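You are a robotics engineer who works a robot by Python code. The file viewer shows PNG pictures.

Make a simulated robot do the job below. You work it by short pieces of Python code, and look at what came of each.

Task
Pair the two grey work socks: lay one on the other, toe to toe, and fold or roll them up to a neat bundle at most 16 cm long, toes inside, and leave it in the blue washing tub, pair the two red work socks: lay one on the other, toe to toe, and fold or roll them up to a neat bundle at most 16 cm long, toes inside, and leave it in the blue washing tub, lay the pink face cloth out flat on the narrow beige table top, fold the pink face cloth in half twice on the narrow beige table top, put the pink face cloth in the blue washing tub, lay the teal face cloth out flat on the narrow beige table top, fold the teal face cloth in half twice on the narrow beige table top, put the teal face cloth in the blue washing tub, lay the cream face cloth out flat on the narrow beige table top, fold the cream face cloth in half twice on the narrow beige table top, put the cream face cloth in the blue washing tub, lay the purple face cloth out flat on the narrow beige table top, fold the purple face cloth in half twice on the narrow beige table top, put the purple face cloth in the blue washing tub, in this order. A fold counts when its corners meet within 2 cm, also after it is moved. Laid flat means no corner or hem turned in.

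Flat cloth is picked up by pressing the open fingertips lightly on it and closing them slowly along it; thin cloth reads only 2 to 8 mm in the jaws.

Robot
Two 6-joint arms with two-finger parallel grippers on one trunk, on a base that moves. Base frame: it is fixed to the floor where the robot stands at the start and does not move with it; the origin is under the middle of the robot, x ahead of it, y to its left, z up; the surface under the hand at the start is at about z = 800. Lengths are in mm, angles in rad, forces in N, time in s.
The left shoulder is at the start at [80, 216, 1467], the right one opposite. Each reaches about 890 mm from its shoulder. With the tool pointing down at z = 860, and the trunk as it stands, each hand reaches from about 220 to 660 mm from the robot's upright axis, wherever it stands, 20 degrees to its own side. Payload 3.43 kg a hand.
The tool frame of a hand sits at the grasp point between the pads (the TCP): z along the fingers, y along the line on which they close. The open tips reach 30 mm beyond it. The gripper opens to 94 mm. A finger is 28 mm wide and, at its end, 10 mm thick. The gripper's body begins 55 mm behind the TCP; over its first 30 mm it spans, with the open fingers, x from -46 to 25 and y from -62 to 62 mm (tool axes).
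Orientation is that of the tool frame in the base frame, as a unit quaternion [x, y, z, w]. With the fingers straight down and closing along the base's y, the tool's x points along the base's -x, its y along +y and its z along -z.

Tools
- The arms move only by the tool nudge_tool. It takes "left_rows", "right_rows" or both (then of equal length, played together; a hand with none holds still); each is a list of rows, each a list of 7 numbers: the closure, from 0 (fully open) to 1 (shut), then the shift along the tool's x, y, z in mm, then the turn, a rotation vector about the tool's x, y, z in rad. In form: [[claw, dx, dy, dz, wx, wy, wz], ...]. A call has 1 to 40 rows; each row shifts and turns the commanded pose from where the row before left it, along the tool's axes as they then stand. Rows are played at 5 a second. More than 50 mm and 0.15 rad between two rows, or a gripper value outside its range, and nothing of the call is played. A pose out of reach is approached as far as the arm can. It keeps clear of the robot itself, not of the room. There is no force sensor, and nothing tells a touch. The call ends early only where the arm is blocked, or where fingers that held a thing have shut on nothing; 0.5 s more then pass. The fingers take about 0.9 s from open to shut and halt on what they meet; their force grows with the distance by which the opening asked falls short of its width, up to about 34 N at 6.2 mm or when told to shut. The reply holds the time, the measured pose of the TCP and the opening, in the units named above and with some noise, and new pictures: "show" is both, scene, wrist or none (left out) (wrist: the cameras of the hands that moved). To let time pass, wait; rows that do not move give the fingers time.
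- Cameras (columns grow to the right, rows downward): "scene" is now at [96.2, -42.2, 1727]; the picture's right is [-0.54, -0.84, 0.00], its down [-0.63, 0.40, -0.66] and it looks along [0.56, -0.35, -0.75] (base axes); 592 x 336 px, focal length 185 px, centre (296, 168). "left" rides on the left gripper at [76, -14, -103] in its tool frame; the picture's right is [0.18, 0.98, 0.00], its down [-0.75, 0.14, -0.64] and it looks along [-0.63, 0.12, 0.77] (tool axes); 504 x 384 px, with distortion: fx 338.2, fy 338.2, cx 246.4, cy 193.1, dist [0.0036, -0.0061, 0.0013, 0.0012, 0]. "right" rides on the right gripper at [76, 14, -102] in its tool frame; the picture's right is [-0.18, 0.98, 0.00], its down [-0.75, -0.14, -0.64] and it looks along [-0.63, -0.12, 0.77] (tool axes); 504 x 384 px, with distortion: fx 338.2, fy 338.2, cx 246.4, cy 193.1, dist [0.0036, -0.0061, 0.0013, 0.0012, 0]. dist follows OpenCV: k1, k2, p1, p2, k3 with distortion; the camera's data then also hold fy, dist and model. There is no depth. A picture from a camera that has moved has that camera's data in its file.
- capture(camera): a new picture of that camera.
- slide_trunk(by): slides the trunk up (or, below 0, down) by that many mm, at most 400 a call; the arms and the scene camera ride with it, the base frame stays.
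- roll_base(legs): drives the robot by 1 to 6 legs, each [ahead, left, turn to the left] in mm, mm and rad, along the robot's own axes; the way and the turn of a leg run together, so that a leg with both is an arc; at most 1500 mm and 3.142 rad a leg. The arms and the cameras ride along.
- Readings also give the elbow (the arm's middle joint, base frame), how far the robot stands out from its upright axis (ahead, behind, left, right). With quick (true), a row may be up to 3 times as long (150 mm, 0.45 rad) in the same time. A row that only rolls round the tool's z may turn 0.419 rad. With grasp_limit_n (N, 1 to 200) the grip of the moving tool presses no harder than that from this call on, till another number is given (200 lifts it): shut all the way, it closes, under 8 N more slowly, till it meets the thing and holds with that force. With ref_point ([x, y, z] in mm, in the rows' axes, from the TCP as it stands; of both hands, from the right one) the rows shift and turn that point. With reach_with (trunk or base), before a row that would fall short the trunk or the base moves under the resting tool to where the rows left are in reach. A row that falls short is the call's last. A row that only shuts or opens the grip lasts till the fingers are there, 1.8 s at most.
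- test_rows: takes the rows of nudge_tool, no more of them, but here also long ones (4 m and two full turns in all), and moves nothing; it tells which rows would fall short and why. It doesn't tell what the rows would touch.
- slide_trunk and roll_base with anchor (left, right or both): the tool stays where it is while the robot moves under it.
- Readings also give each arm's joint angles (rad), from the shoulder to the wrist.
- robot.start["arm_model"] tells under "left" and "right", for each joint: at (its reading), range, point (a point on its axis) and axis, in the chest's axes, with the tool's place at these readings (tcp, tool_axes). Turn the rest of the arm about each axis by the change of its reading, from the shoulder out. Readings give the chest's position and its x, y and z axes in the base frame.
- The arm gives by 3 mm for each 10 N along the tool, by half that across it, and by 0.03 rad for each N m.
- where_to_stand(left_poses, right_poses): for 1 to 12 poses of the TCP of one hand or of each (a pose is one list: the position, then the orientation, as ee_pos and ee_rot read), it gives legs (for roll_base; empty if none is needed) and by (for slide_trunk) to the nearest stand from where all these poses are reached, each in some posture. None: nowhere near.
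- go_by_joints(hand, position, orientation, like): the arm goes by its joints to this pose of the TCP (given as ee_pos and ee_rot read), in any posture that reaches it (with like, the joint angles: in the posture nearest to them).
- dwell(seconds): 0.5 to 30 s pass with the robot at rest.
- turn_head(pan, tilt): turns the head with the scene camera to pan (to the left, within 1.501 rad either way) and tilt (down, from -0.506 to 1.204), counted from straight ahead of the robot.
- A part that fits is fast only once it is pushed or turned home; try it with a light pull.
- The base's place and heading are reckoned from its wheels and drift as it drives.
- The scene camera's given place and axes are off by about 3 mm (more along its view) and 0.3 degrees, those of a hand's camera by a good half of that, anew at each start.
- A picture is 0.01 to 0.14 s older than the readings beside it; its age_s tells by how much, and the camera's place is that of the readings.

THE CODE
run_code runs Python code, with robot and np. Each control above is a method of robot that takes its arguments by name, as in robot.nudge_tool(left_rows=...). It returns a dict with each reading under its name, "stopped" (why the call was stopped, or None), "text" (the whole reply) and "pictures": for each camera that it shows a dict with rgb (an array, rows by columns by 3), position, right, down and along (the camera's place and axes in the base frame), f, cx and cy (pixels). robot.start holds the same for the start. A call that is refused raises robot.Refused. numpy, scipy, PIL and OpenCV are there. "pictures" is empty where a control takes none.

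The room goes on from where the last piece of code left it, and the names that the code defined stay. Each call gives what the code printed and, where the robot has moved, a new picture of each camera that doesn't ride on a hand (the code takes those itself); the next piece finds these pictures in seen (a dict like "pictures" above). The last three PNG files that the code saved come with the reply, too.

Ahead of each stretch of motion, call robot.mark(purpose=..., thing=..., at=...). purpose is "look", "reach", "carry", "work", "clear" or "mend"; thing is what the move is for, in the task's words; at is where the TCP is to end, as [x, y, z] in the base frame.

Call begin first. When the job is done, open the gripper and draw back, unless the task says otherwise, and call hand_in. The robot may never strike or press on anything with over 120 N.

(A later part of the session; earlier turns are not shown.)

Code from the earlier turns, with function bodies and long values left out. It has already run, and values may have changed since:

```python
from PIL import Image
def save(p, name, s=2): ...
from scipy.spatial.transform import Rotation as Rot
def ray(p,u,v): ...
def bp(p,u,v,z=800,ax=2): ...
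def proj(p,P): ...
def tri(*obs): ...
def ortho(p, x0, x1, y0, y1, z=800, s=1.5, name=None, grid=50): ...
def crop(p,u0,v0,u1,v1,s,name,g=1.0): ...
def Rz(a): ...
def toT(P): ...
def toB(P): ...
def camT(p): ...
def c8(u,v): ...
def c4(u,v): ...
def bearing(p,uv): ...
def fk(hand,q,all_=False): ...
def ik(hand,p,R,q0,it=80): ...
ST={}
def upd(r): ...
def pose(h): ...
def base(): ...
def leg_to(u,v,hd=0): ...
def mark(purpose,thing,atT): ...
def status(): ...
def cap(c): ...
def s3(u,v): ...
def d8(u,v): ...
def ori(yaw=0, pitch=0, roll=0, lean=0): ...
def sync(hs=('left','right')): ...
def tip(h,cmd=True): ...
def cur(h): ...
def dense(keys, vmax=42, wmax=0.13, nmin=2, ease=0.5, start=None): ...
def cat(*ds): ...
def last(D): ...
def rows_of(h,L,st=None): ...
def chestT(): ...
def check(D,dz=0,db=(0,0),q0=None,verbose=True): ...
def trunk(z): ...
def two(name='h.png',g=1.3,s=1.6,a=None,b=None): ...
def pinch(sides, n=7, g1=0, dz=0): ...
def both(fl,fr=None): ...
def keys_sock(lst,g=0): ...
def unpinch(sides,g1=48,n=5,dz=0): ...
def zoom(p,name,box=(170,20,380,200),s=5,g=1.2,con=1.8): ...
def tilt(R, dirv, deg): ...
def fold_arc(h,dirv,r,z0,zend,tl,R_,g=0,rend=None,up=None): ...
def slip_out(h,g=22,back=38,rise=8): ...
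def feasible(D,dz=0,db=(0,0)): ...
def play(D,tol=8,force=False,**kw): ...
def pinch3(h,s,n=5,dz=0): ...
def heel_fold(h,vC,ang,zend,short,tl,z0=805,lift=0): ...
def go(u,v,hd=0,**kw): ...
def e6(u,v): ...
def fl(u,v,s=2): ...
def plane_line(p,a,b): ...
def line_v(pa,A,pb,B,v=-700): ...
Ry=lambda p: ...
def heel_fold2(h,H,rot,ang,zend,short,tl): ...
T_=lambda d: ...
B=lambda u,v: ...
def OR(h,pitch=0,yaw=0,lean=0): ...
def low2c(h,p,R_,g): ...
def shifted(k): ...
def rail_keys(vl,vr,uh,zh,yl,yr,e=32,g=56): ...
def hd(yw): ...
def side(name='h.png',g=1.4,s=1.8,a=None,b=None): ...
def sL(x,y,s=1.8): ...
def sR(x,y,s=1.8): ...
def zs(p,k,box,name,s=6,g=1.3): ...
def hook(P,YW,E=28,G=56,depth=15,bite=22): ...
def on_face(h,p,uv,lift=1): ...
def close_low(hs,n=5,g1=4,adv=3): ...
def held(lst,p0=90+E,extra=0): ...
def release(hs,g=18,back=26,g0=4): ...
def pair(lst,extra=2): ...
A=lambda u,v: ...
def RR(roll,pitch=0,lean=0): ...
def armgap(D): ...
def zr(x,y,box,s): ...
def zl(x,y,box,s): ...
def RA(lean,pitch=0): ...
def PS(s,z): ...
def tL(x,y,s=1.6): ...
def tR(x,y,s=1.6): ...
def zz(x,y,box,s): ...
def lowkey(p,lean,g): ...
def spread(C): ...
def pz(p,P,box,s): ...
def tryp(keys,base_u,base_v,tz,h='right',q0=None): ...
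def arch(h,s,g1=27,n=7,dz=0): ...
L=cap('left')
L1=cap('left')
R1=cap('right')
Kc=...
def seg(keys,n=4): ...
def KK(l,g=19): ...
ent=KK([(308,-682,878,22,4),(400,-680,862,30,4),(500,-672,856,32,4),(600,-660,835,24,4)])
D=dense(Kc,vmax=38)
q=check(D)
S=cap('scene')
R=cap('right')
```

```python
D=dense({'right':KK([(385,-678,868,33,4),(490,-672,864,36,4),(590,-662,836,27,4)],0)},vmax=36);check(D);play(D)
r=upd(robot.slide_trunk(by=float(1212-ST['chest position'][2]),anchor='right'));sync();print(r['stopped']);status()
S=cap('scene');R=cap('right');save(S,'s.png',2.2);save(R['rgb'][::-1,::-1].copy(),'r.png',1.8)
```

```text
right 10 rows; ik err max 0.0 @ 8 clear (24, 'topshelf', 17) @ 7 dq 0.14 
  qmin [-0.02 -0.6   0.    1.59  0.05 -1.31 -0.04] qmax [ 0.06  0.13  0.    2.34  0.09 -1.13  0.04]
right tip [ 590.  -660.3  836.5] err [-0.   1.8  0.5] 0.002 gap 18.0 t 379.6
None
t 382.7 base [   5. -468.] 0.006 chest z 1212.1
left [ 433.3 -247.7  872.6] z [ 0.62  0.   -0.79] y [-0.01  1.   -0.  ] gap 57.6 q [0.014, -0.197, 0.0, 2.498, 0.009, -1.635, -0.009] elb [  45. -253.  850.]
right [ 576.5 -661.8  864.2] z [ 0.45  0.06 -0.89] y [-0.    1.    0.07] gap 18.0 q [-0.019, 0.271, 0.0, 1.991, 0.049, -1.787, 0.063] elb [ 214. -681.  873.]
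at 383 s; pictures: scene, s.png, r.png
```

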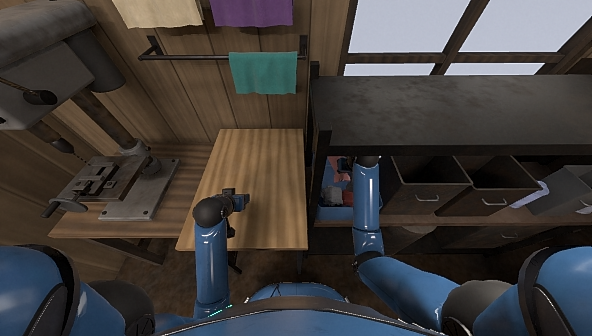

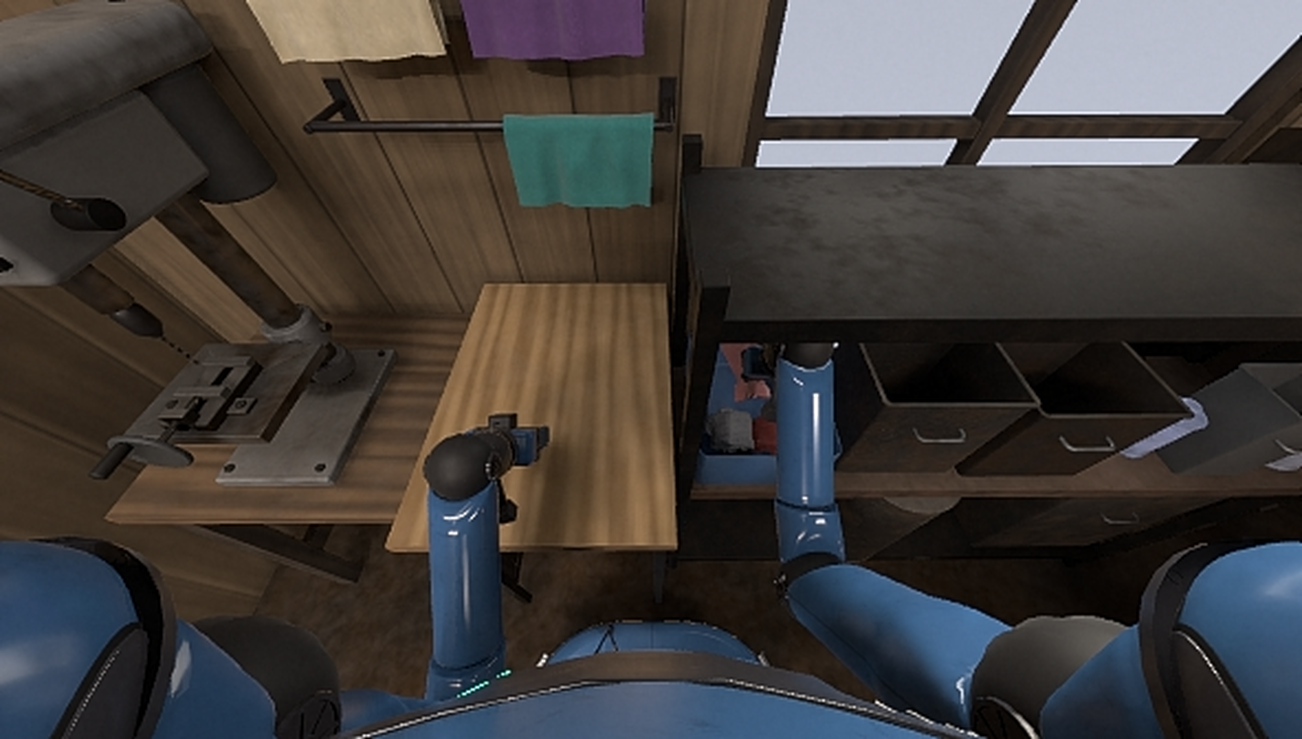

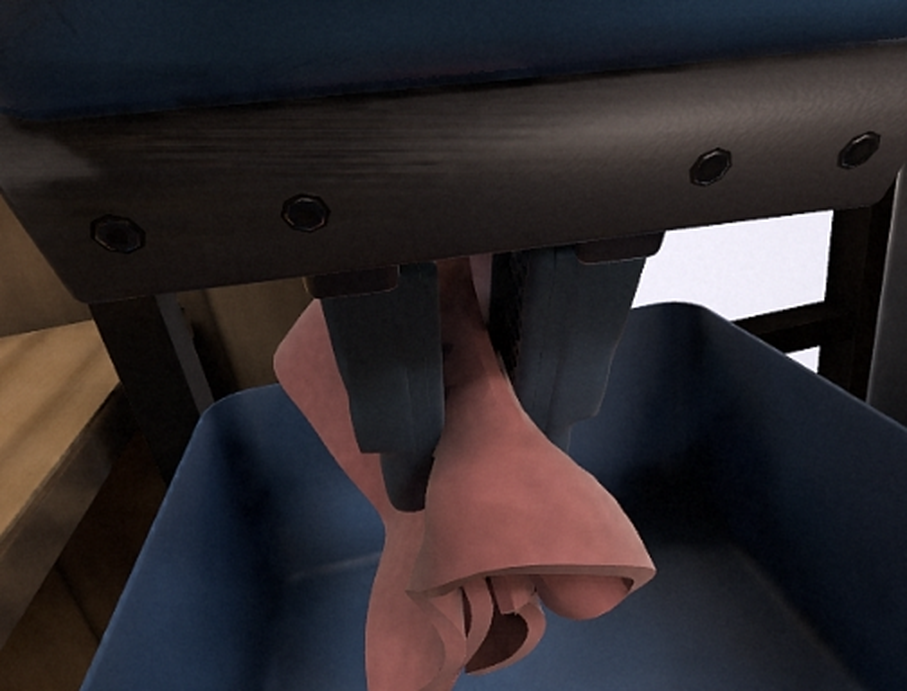

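```python
def up(x,y,s=1.8): return (503-((x+.5)/s-.5),383-((y+.5)/s-.5))
for nm,a,z in(('rim BL',(212,405),780),('rim back',(270,386),780),('rim back r',(650,304),780),('rim BR',(700,307),780),('rim L',(90,675),780),('rim R',(900,425),780),('floor BL',(300,577),655),('floor back',(360,565),655),('floor R',(830,650),655),('floor BR',(720,545),655)):
    print(nm,bp(R,*up(*a),z).round())
a=R['rgb'][::-1,::-1].astype(float);save((255*np.clip(a/110,0,1)**.8).astype(np.uint8),'r.png',1.8)
```

```text
rim BL [ 769. -544.  780.]
rim back [ 778. -574.  780.]
rim back r [ 783. -799.  780.]
rim BR [ 765. -821.  780.]
rim L [ 604. -544.  780.]
rim R [ 628. -824.  780.]
floor BL [ 766. -560.  655.]
floor back [ 764. -597.  655.]
floor R [ 636. -815.  655.]
floor BR [ 711. -805.  655.]
at 383 s; pictures: r.png
```

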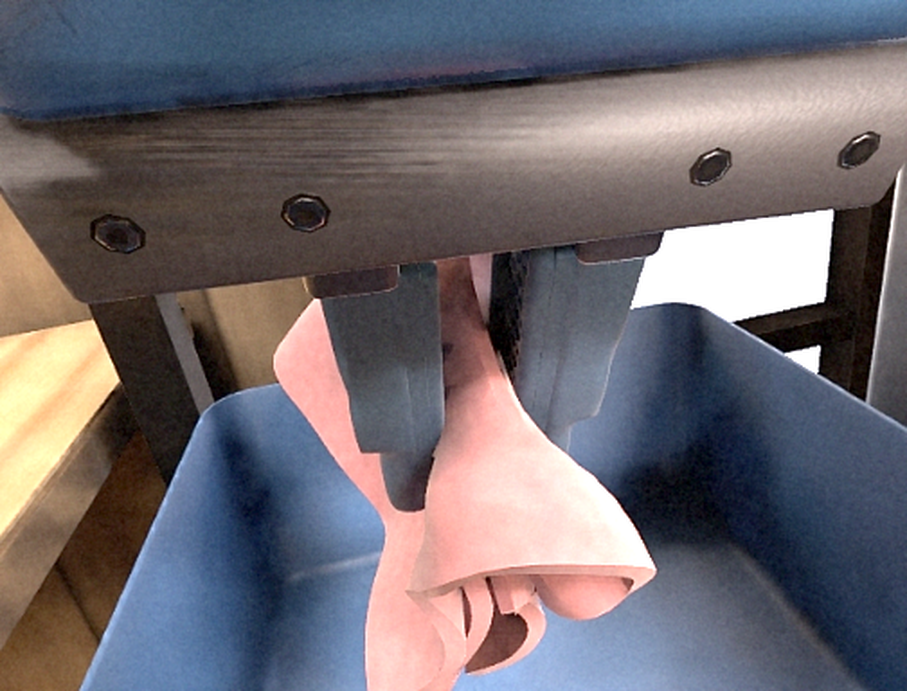

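```python
D=dense({'right':KK([(645,-648,800,12,5),(673,-637,748,2,6),(674,-636,718,0,6)],0)},vmax=[26,24,16]);check(D);play(D)
def bright(p,name='r.png',s=1.8,top=120): a=p['rgb'][::-1,::-1].astype(float);save((255*np.clip(a/np.percentile(a,99),0,1)**.8).astype(np.uint8),name,s)
S=cap('scene');R=cap('right');bright(R);crop(S,310,145,390,230,10,'s.png',1.6)
```

```text
right 9 rows; ik err max 0.0 @ 5 clear (27, 'topshelf', 17) @ 0 dq 0.18 
  qmin [-0.03  0.32  0.    0.88  0.06 -1.84  0.05] qmax [-0.02  0.75  0.    1.91  0.1  -1.62  0.07]
right tip [ 674.3 -636.9  717.5] err [ 0.2 -0.7 -0.5] 0.006 gap 18.0 t 384.9
at 385 s; pictures: scene, r.png, s.png
```

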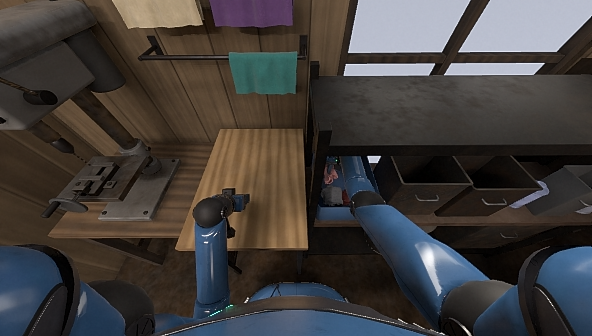

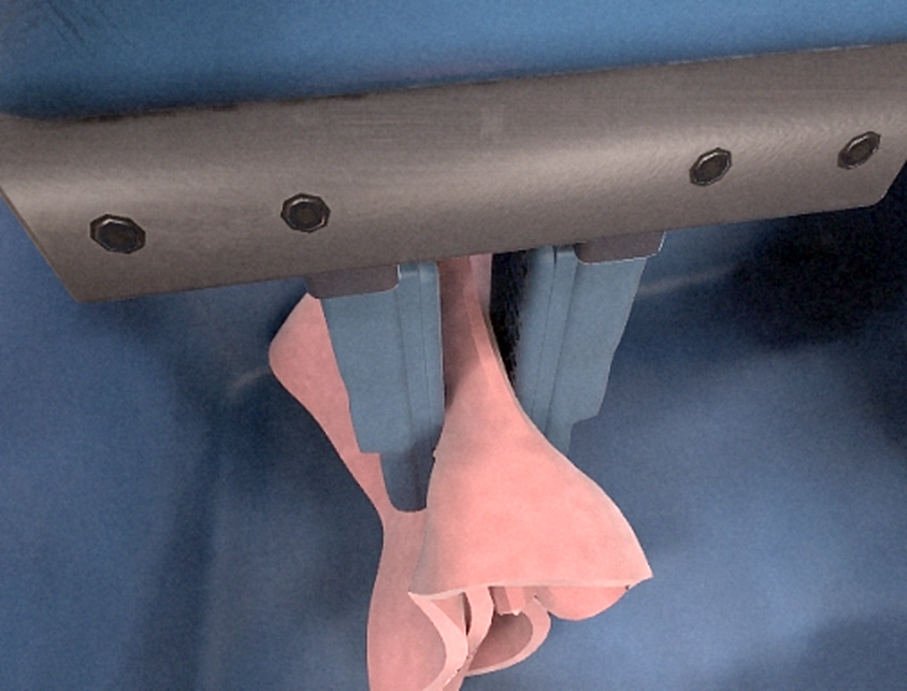

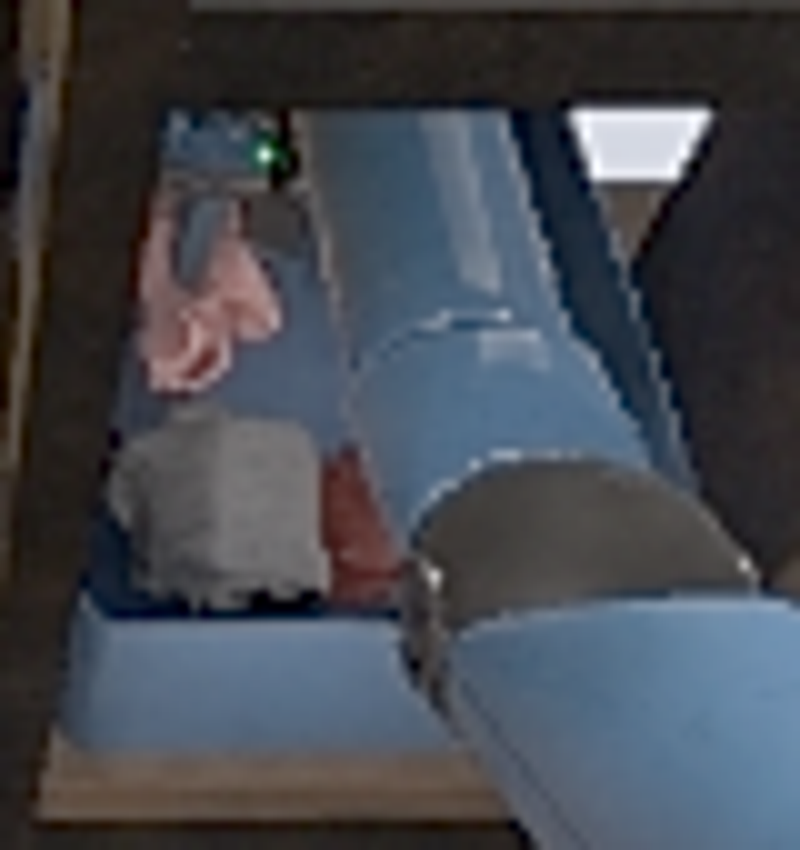

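```python
D=dense({'right':KK([(674,-650,703,0,6),(674,-672,684,0,6),(674,-687,670,0,6),(674,-690,662,0,6.5)],0)},vmax=[12,12,10,6]);check(D);play(D)
S=cap('scene');R=cap('right');bright(R);crop(S,310,145,390,230,10,'s.png',1.6)
```

```text
right 9 rows; ik err max 0.0 @ 8 clear (28, 'tubL', 30) @ 0 dq 0.04 
  qmin [-0.03  0.75  0.    0.59  0.1  -1.61 -0.07] qmax [ 0.06  0.8   0.    0.86  0.11 -1.4   0.04]
right tip [ 676.8 -687.3  674.1] err [ 2.7  2.1 12. ] 0.021 gap 18.4 t 387.1
time_s: 387.1
left_ee_pos: [366.3, -334.9, 872.8]
left_ee_rot: [0.101, 0.939, -0.037, 0.327]
left_finger_gap: 57.6
left_joint angles: [0.014, -0.199, 0.0, 2.496, 0.01, -1.628, -0.01]
left_elbow: [-13.0, -257.0, 850.0]
right_ee_pos: [508.7, -822.8, 703.8]
right_ee_rot: [0.108, 0.992, 0.066, 0.01]
right_finger_gap: 18.4
right_joint angles: [0.066, 0.813, 0.0, 0.602, 0.138, -1.424, -0.084]
right_elbow: [208.0, -765.0, 990.0]
right joints allow a turn about the tool's z of: [2.967, -2.793]
trunk travel left (down, up): [-544.0, 296.0]
robot x, y, heading: [-97.5, -457.4, -0.215]
stands out: [720.0, 360.0, 330.0, 320.0]
chest position: [-104.5, -455.6, 1212.5]
chest axes: [[0.9771, -0.2128, 0.0028], [0.2128, 0.9771, -0.0013], [-0.0024, 0.0019, 1.0]]
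head pan, tilt: [-0.002, 0.902]
Traceback (most recent call last):
  File "code163", line 1, in <module>
    D=dense({'right':KK([(674,-650,703,0,6),(674,-672,684,0,6),(674,-687,670,0,6),(674,-690,662,0,6.5)],0)},vmax=[12,12,10,6]);check(D);play(D)
                                                                                                                                        ~~~~^^^
  File "code22", line 17, in play
    print(r['text']);raise RuntimeError('fell short')
                     ^^^^^^^^^^^^^^^^^^^^^^^^^^^^^^^^
RuntimeError: fell short
at 387 s; pictures: scene
```

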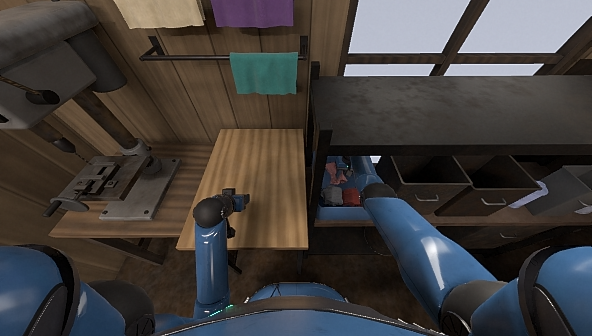

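```python
play({'right':[(np.array([675,-689,668.]),ori(lean=6.5),0),(np.array([675,-689,672.5]),ori(lean=6.5),0)]})
S=cap('scene');R=cap('right');bright(R);crop(S,310,145,390,230,10,'s.png',1.6)
```

```text
right tip [ 676.6 -689.1  676.3] err [ 1.6 -0.3  3.8] 0.01 gap 18.4 t 387.8
at 388 s; pictures: scene, r.png, s.png
```

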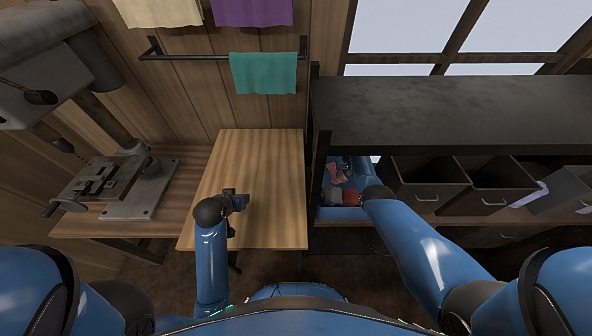

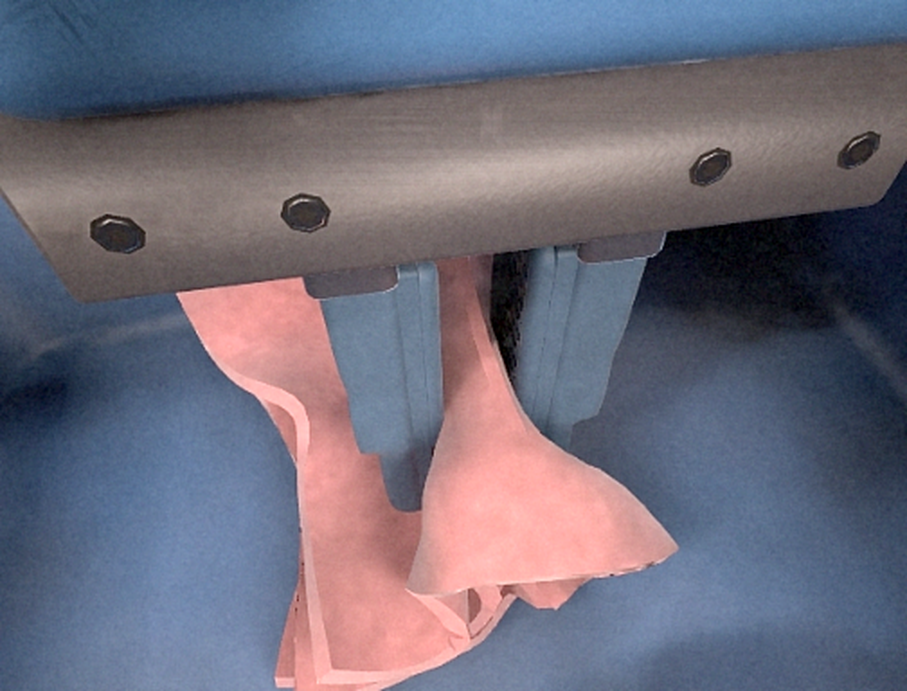

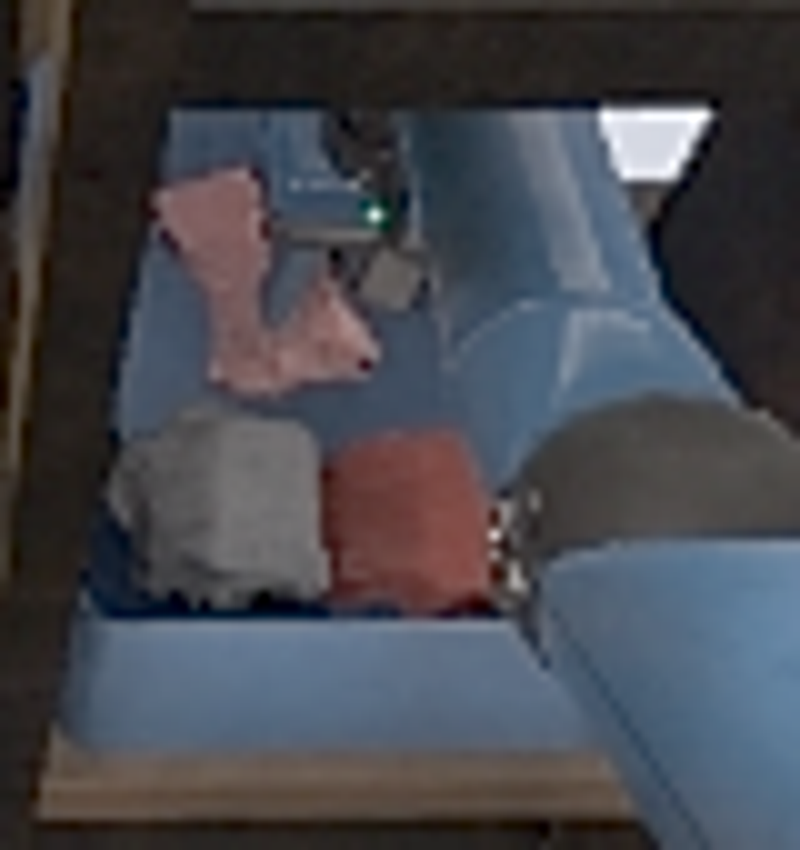

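```python
t,R_,_=cur('right');t=t+[0,0,2]
mark('clear','pink face cloth',(660,-700,770))
play({'right':[(t-R_[:,1]*(g-18)/2+[0,0,.04*(g-18)],R_,g) for g in(24,34,47,61,75,88,88)]})
S=cap('scene');R=cap('right');bright(R);crop(S,310,145,390,230,10,'s.png',1.6)
```

```text
right tip [ 674.8 -723.3  673.1] err [-0.2  0.2 -0.2] 0.01 gap 87.8 t 389.4
at 389 s; pictures: scene, r.png, s.png
```

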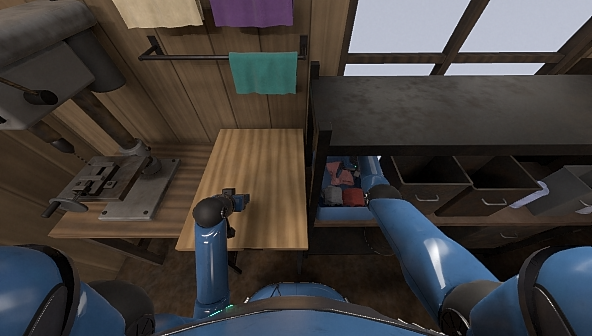

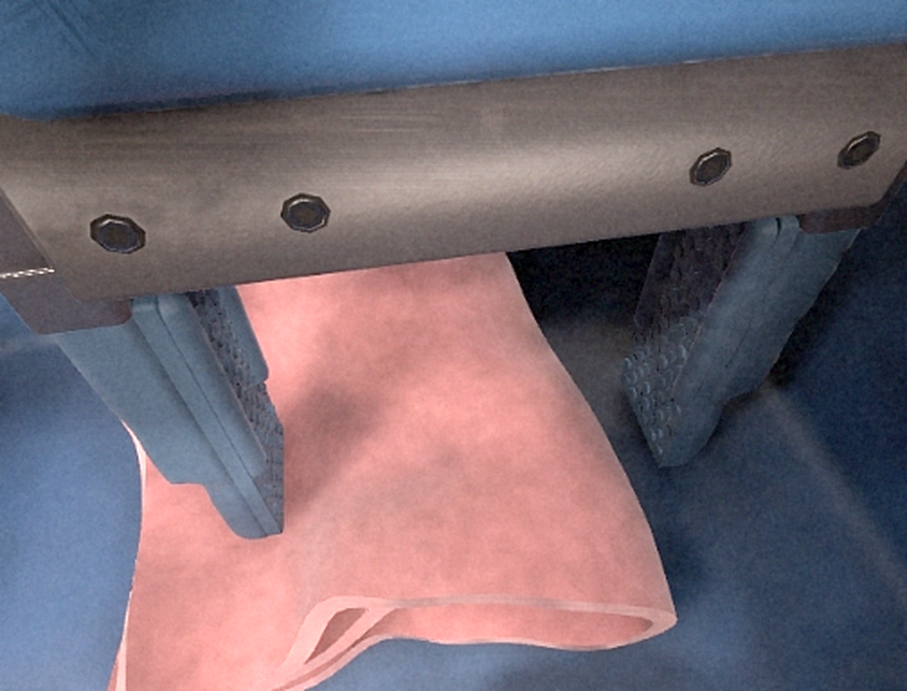

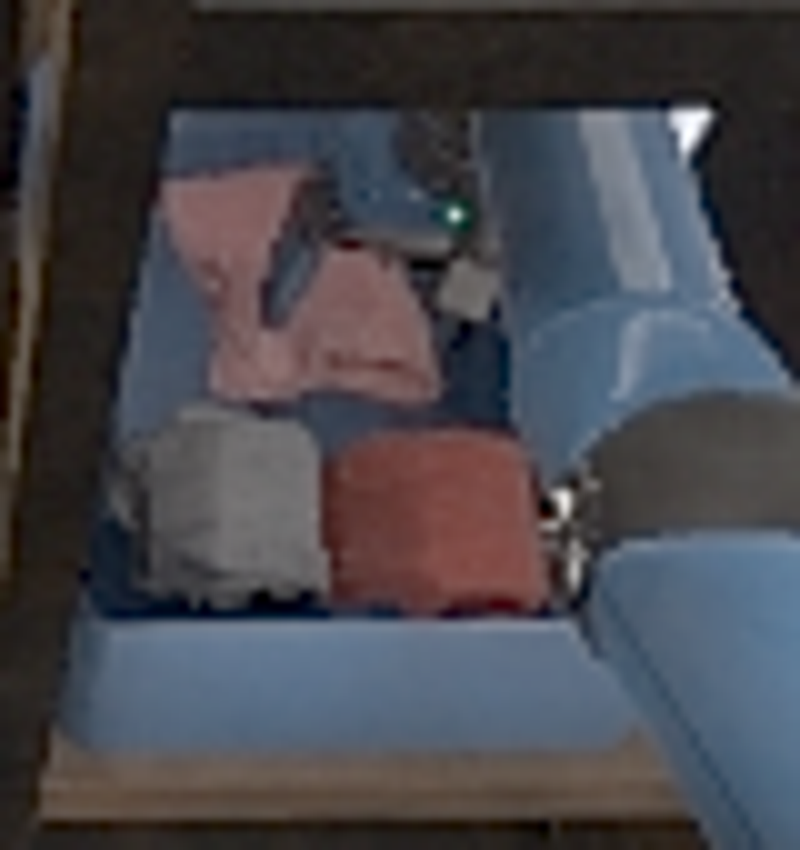

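```python
D=dense({'right':KK([(673,-721,695,0,6),(655,-700,735,5,4),(628,-672,748,12,2)],88)},vmax=[14,22,20]);check(D);play(D)
Ra=cap('right')
D=dense({'right':KK([(596,-690,775,18,0)],88)},vmax=22);check(D);play(D)
Rb=cap('right');S=cap('scene')
def bz(p,name,box,s=5,g=.8):
    a=p['rgb'][box[1]:box[3],box[0]:box[2]][::-1,::-1].astype(float);a=(255*np.clip(a/np.percentile(a,99.5),0,1)**g).astype(np.uint8)
    Image.fromarray(a).resize((a.shape[1]*s,a.shape[0]*s),Image.BICUBIC).save(name)
b4=(80,0,380,220);bz(Ra,'a.png',b4,4,1.1);bz(Rb,'b.png',b4,4,1.1)
```

```text
right 8 rows; ik err max 0.0 @ 2 clear (22, 'tubR', 21) @ 0 dq 0.18 
  qmin [-0.    0.44  0.    0.65  0.03 -1.73 -0.12] qmax [ 0.12  0.8   0.    1.49  0.11 -1.47  0.02]
right tip [ 627.9 -672.3  747.5] err [-0.1 -0.3 -0.5] 0.001 gap 87.5 t 391.4
right 4 rows; ik err max 0.0 @ 1 clear (53, 'tubL', 39) @ 0 dq 0.09 
  qmin [ 0.    0.31  0.    1.55  0.   -1.76 -0.01] qmax [ 0.02  0.41  0.    1.77  0.03 -1.73  0.02]
right tip [ 595.7 -690.2  774.7] err [-0.2 -0.3 -0.3] 0.006 gap 87.5 t 392.6
at 393 s; pictures: scene, a.png, b.png
```

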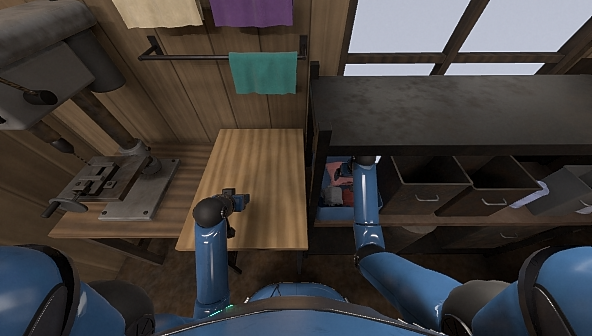

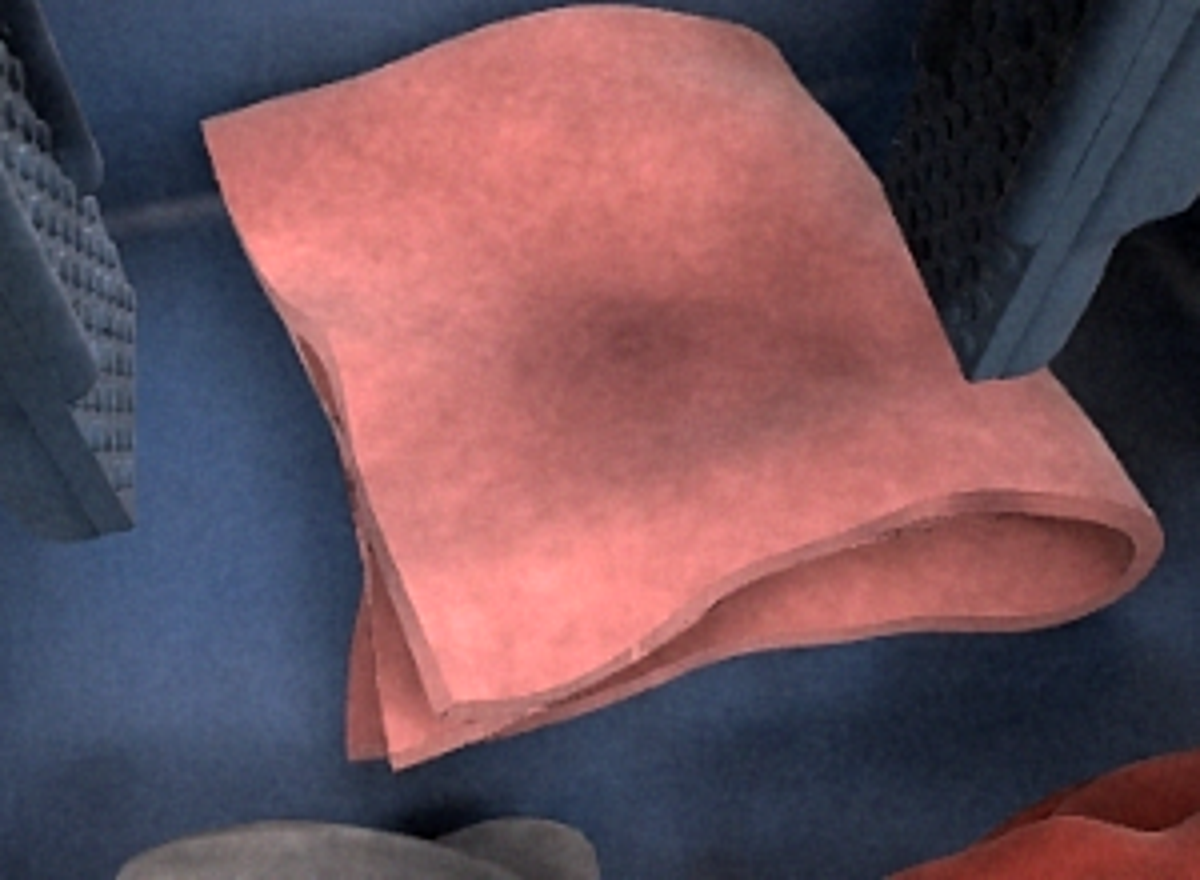

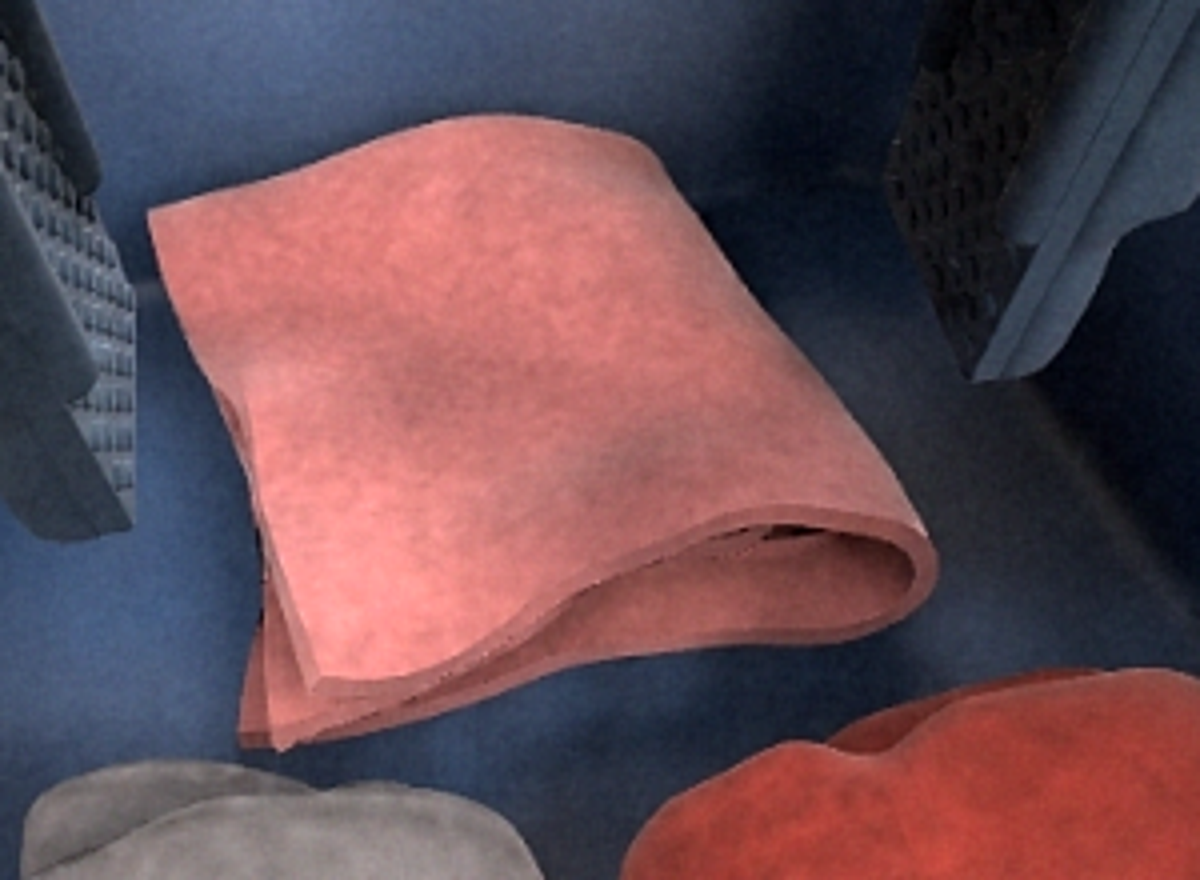

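```python
C=[]
for nm,a,b in(('L1',(348,755),(240,741)),('L3',(393,763),(276,745)),('L4',(445,710),(313,685))):
    X,e=tri((Ra,*zz(*a,b4,4)),(Rb,*zz(*b,b4,4)));C.append(X);print(nm,X.round(1),e)
spread(C)
for nm,a,b in(('far left',(204,123),(149,213)),('apex',(1160,540),(936,563)),('loop top',(990,497),(775,510))):
    print(nm,*tri((Ra,*zz(*a,b4,4)),(Rb,*zz(*b,b4,4))))
```

```text
L1 [ 625.8 -639.8  669.3] [array([-0.2,  0.1]), array([ 0.1, -0.1])]
L3 [ 621.6 -646.3  672.5] [array([-0.,  0.]), array([ 0. , -0.1])]
L4 [ 616.5 -655.3  693.1] [array([ 0.2, -0.1]), array([-0.2,  0.1])]
xy
 [[ 0.  8. 18.]
 [ 8.  0. 10.]
 [18. 10.  0.]] 
3d
 [[ 0.  8. 30.]
 [ 8.  0. 23.]
 [30. 23.  0.]]
far left [ 748.32415708 -623.23981805  693.62223513] [array([ 0.1, -0.1]), array([-0.1,  0. ])]
apex [ 625.73372097 -762.21195209  680.3926016 ] [array([ 0.3, -0.5]), array([-0.3,  0.4])]
loop top [ 623.66817759 -731.23915791  704.2994804 ] [array([ 0.1, -0.3]), array([-0.1,  0.2])]
at 393 s; pictures: none, as the robot has not moved
```

```python
for a in[(445,710),(402,620),(372,530),(347,420)]:print(bp(Ra,*zz(*a,b4,4),688).round(1))
for a in[(393,763),(376,660),(370,560)]:print('L3',bp(Ra,*zz(*a,b4,4),676).round(1))
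for a in[(300,825),(430,830),(520,822)]:print('sock',bp(Ra,*zz(*a,b4,4),690).round(1))
def lk(p,lean,g,yaw=0,pitch=0):
    R_=ori(yaw=yaw,lean=lean,pitch=pitch);y=R_[:,1]*(1 if lean<=0 else -1)*-1;return (np.array(p,float)+y*g/2,R_,g)
K={'right':[(np.array([625,-668,745.]),ori(pitch=8,yaw=4,lean=-5),44),lk((637,-638,708),-11,38,8),lk((637,-639,692),-11,36,8)]}
D=dense(K,vmax=[24,16,10]);check(D);print([k[0].round() for k in K['right']])
```

```text
[ 619.3 -655.2  688. ]
[ 633.6 -650.9  688. ]
[ 649.3 -648.   688. ]
[ 670.9 -645.8  688. ]
L3 [ 619.8 -646.6  676. ]
L3 [ 635.5 -645.7  676. ]
L3 [ 652.4 -646.2  676. ]
sock [ 607.5 -635.7  690. ]
sock [ 603.5 -651.5  690. ]
sock [ 602.1 -662.5  690. ]
right 8 rows; ik err max 0.0 @ 7 clear (4, 'tubL', 24) @ 5 dq 0.14 
  qmin [-0.12  0.35  0.    1.06 -0.19 -1.77 -0.04] qmax [-0.    0.6   0.    1.69 -0.02 -1.66 -0.02]
[array([ 625., -668.,  745.]), array([ 640., -656.,  712.]), array([ 639., -656.,  695.])]
at 393 s; pictures: none, as the robot has not moved
```

```python
K={'right':[(np.array([620,-670,745.]),ori(pitch=8,yaw=3,lean=-4),44),lk((630,-640,708),-8,38,4),lk((630,-641,692),-8,36,4),lk((630,-641.5,682.5),-8,36,4)]}
D=dense(K,vmax=[24,16,10,7]);check(D);mark('mend','pink face cloth',(632,-655,715));play(D)
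R=cap('right');b5=(130,0,400,220);bz(R,'a.png',b5,4,1.0)
```

```text
right 9 rows; ik err max 0.0 @ 8 clear (12, 'tubL', 25) @ 8 dq 0.15 
  qmin [-0.1   0.35  0.    1.07 -0.14 -1.78 -0.02] qmax [-0.    0.58  0.    1.69 -0.02 -1.65  0.02]
right tip [ 631.4 -659.7  684.5] err [ 0.2 -0.4 -0.5] 0.002 gap 36.0 t 395.5
at 396 s; pictures: scene, a.png
```

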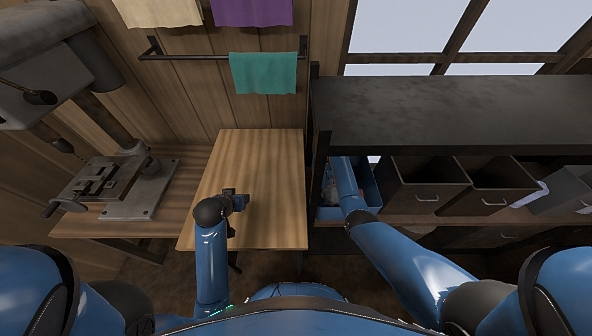

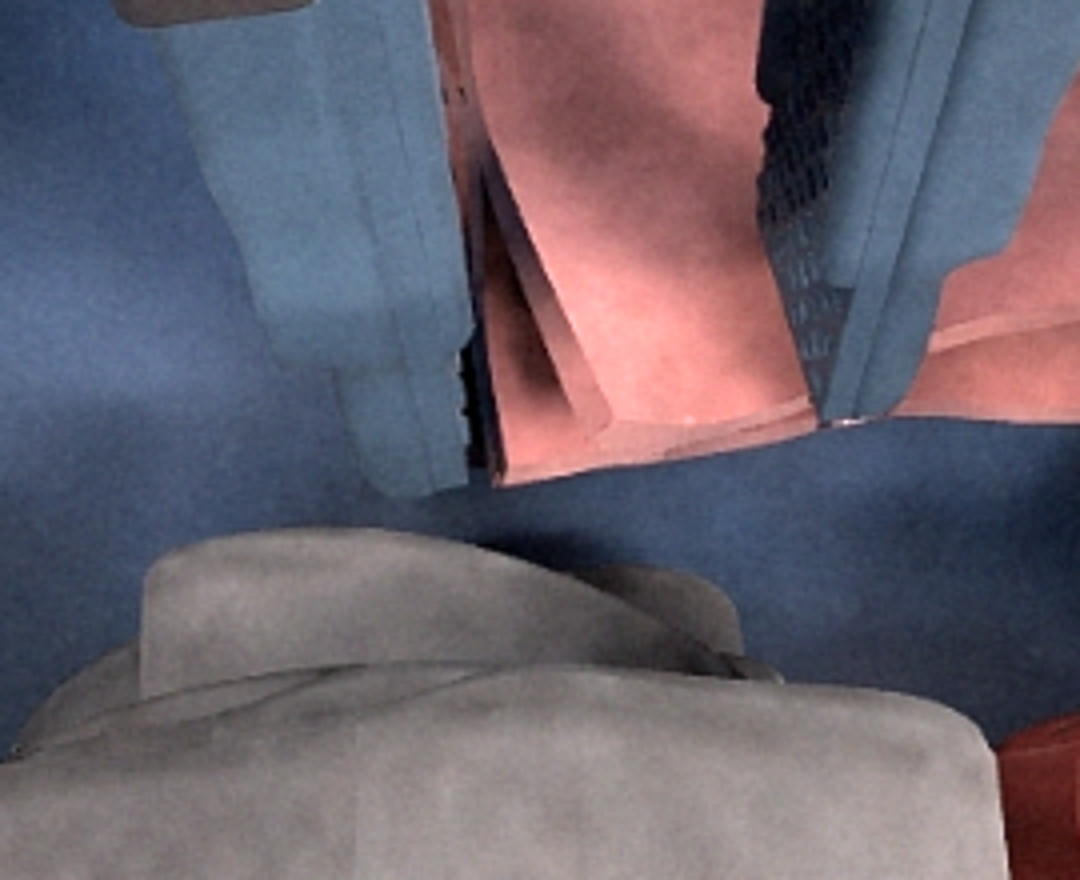

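```python
for nm,a,b,c in(('L3',(393,763),(276,745),(497,480)),('L4',(445,710),(313,685),(594,428))):
    print(nm,*tri((Ra,*zz(*a,b4,4)),(Rb,*zz(*b,b4,4)),(R,*zz(*c,b5,4))))
# depth of the edges further in: intersect this view's rays with the edge curves seen earlier
def edge_pt(p,px,q,curve,zr=(664,705)):
    best=None
    cv=np.array(curve,float);tt=np.linspace(0,len(cv)-1,200);cu=np.c_[np.interp(tt,range(len(cv)),cv[:,0]),np.interp(tt,range(len(cv)),cv[:,1])]
    for z in np.arange(*zr,.5):
        X=bp(p,*px,z);d=np.linalg.norm(cu-proj(q,X)[0],axis=1).min()
        if best is None or d<best[0]:best=(d,X)
    return best
cur4=[zz(*a,b4,4) for a in[(313,685),(287,622),(266,550),(252,460)]]
for c in[(545,320),(490,165)]:print(edge_pt(R,zz(*c,b5,4),Rb,cur4))
```

```text
L3 [ 619.11231741 -646.89784761  676.62039166] [array([-0.5, -0.6]), array([0.1, 0.4]), array([0.4, 0.2])]
L4 [ 616.15621432 -655.29183063  693.49803908] [array([ 0.2, -0.4]), array([-0.2, -0. ]), array([-0.1,  0.5])]
(np.float64(0.10004487305635125), array([ 628.85865653, -651.50110858,  693.        ]))
(np.float64(0.05466264344932126), array([ 652.46299962, -647.37402137,  689.5       ]))
at 396 s; pictures: none, as the robot has not moved
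```

```python
Rl=ori(yaw=4,lean=-8)
play({'right':[lk((630.5,-649,682.5),-8,27,4),lk((631,-658,682.5),-8,15,4),(np.array([631.5,-668,683.]),Rl,3),(np.array([631.5,-668.5,683.]),Rl,0),(np.array([631.5,-668.5,683.]),Rl,0)]})
print(ST['right_finger_gap'])
if ST['right_finger_gap']>1.5:
    D=dense({'right':[(np.array([633,-663,691.]),ori(yaw=2,lean=-11),0),(np.array([637,-652,691.]),ori(yaw=0,lean=-12),0),(np.array([640,-643,685.]),ori(yaw=-3,lean=-12),0)]},vmax=7);check(D);play(D)
R=cap('right');bz(R,'a.png',b5,4,1.0)
```

```text
right tip [ 631.4 -668.9  682.6] err [-0.1 -0.4 -0.4] 0.002 gap 6.5 t 401.7
6.5
right 6 rows; ik err max 0.0 @ 1 clear (-2, 'tubL', 30) @ 4 dq 0.04 
  qmin [-0.15  0.58  0.    0.93 -0.21 -1.67  0.03] qmax [-0.09  0.65  0.    1.07 -0.16 -1.63  0.2 ]
right tip [ 640.6 -643.9  684.3] err [ 0.7 -0.8 -0.7] 0.005 gap 6.5 t 403.2
at 403 s; pictures: scene, a.png
```

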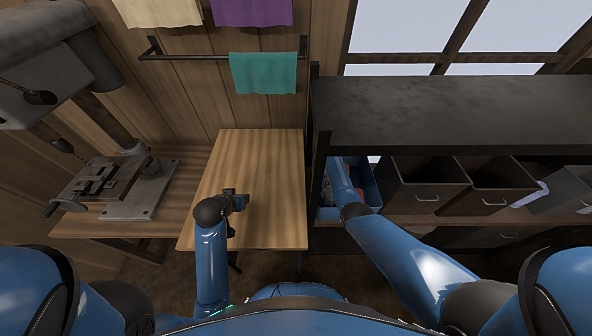

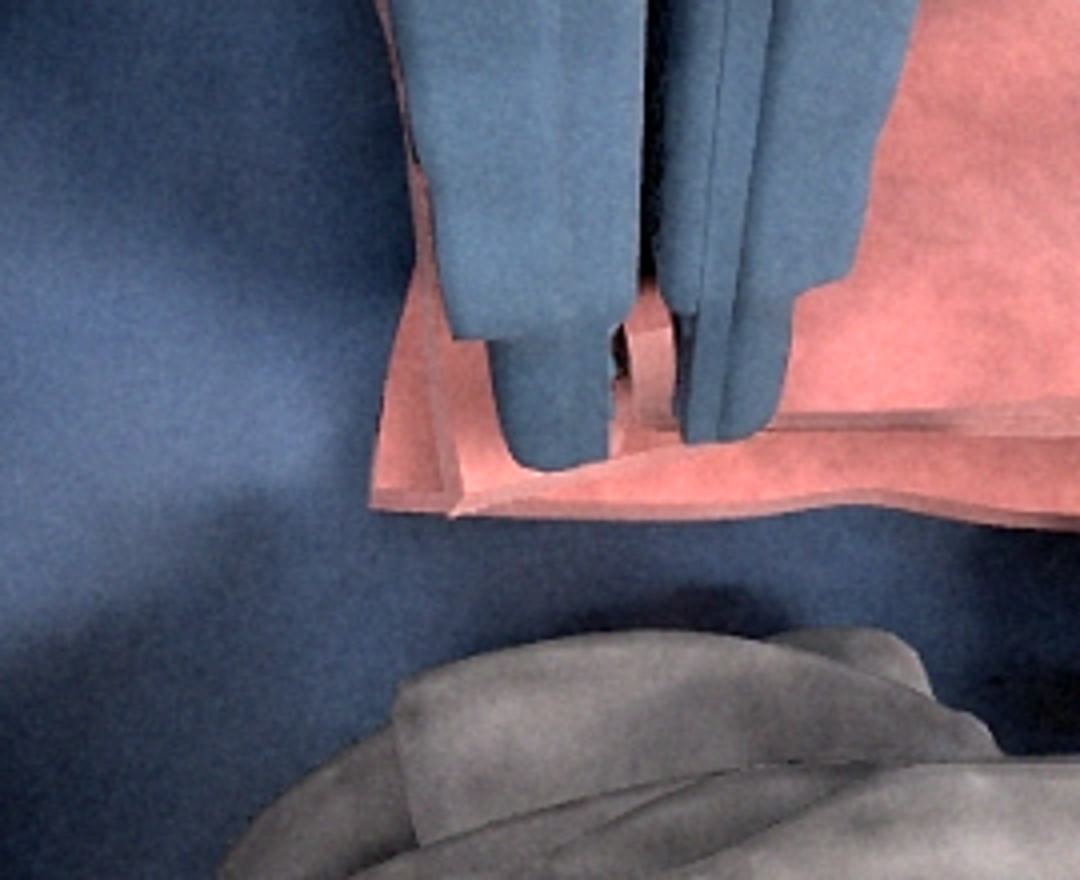

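```python
print('L1',bp(R,*zz(373,500,b5,4),668),'L3',bp(R,*zz(452,512,b5,4),677),bp(R,*zz(452,512,b5,4),682))
t=tip('right',False);R_=pose('right')[1]
for x in(14,18):print(x,[pz(R,t+R_@[x,0,-d],b5,4) for d in(0,10,20,30)])
bz(R,'b.png',(200,60,300,180),9,.9);bright(R)
```

```text
L1 [ 632.65866891 -618.18440555  668.        ] L3 [ 626.09732347 -624.90900646  677.        ] [ 623.91008152 -623.93905919  682.        ]
14 [array([631., 454.]), array([632., 409.]), array([633., 359.]), array([635., 303.])]
18 [array([638., 489.]), array([640., 446.]), array([642., 397.]), array([644., 342.])]
at 403 s; pictures: b.png, r.png
```

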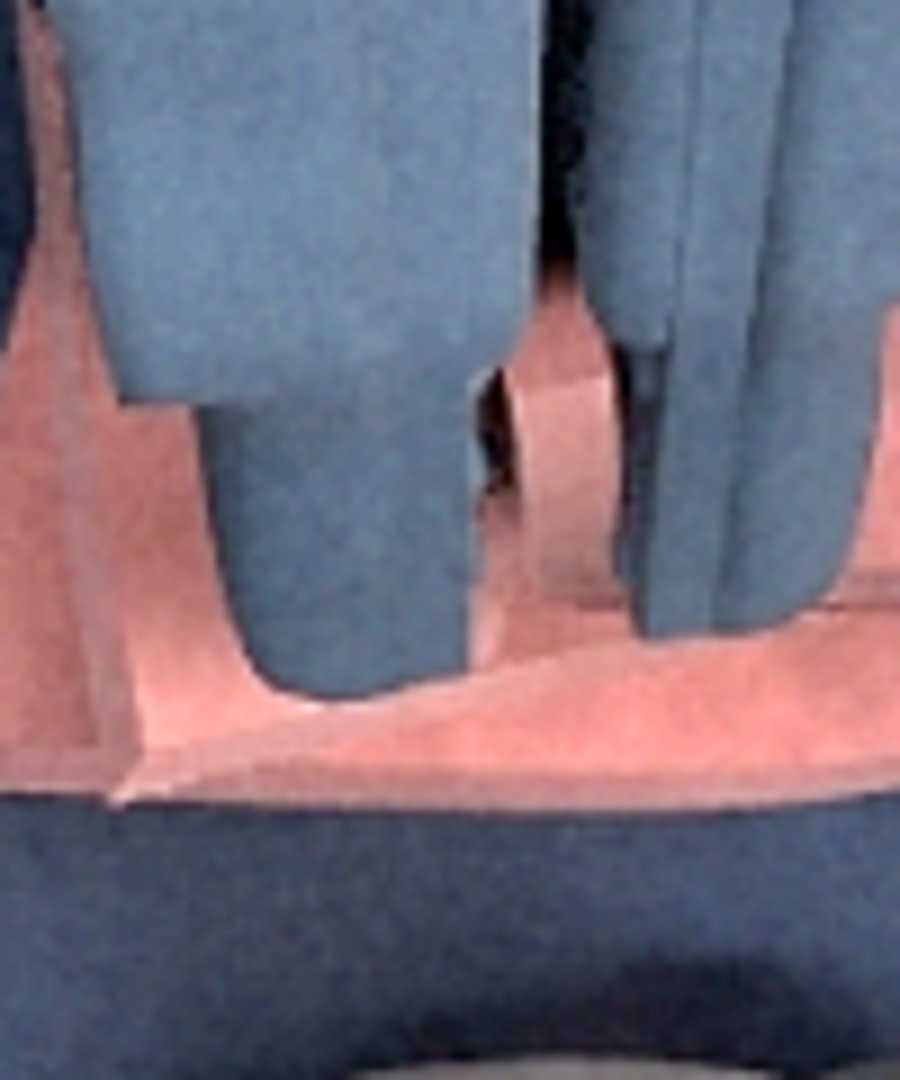

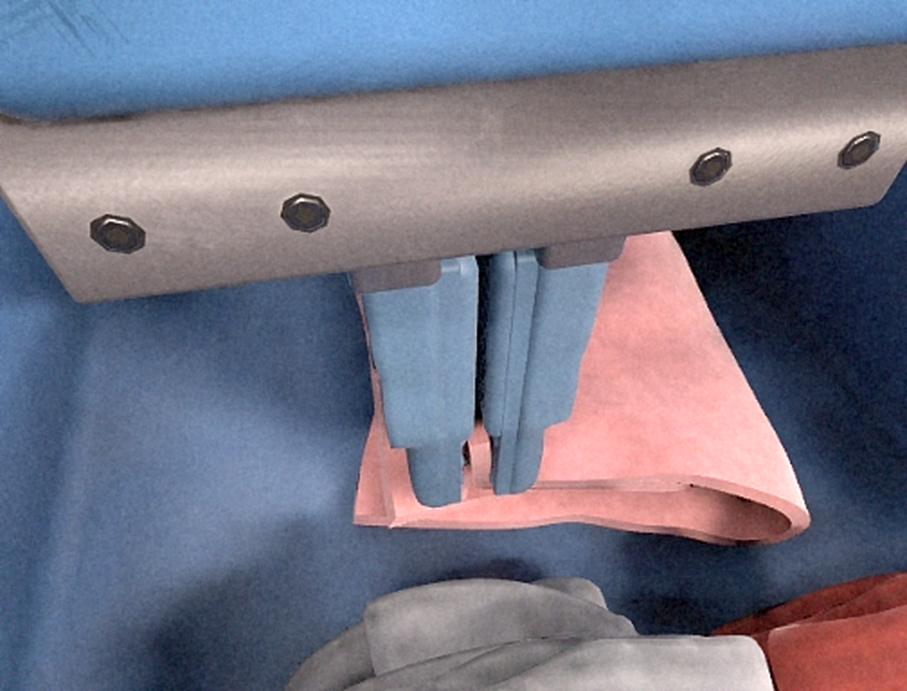

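```python
t,R_,_=cur('right')
mark('clear','pink face cloth',(590,-690,805))
K={'right':[(t+[0,3,0],ori(yaw=-2,lean=-9),12),(t+[0,7,1],ori(yaw=-1,lean=-4),20),(t+[0,7,10],ori(lean=-1),22),(t+[-2,4,34],ori(lean=0),30),(np.array([628,-652,738.]),ori(pitch=10),70)]}
D=dense(K,vmax=[8,8,8,14,20]);check(D);play(D);Ra=cap('right')
D=dense({'right':KK([(590,-690,770,20,0)],88)},vmax=22);check(D);play(D)
Rb=cap('right');b4=(110,0,410,220);bz(Ra,'a.png',b4,4,1.1);bz(Rb,'b.png',b4,4,1.1)
```

```text
right 7 rows; ik err max 0.0 @ 5 clear (-2, 'tubL', 24) @ 0 dq 0.18 
  qmin [-0.14  0.46  0.    0.96 -0.16 -1.75  0.06] qmax [-0.06  0.64  0.    1.44 -0.   -1.63  0.17]
right tip [ 627.7 -652.3  737.4] err [-0.3 -0.4 -0.6] 0.003 gap 69.8 t 405.1
right 4 rows; ik err max 0.0 @ 1 clear (43, 'tubL', 39) @ 0 dq 0.13 
  qmin [-0.05  0.26  0.    1.51 -0.01 -1.73 -0.01] qmax [ 0.02  0.42  0.    1.8   0.   -1.72  0.05]
right tip [ 589.6 -690.4  769.4] err [-0.3 -0.4 -0.6] 0.004 gap 87.8 t 406.3
at 406 s; pictures: scene, a.png, b.png
```

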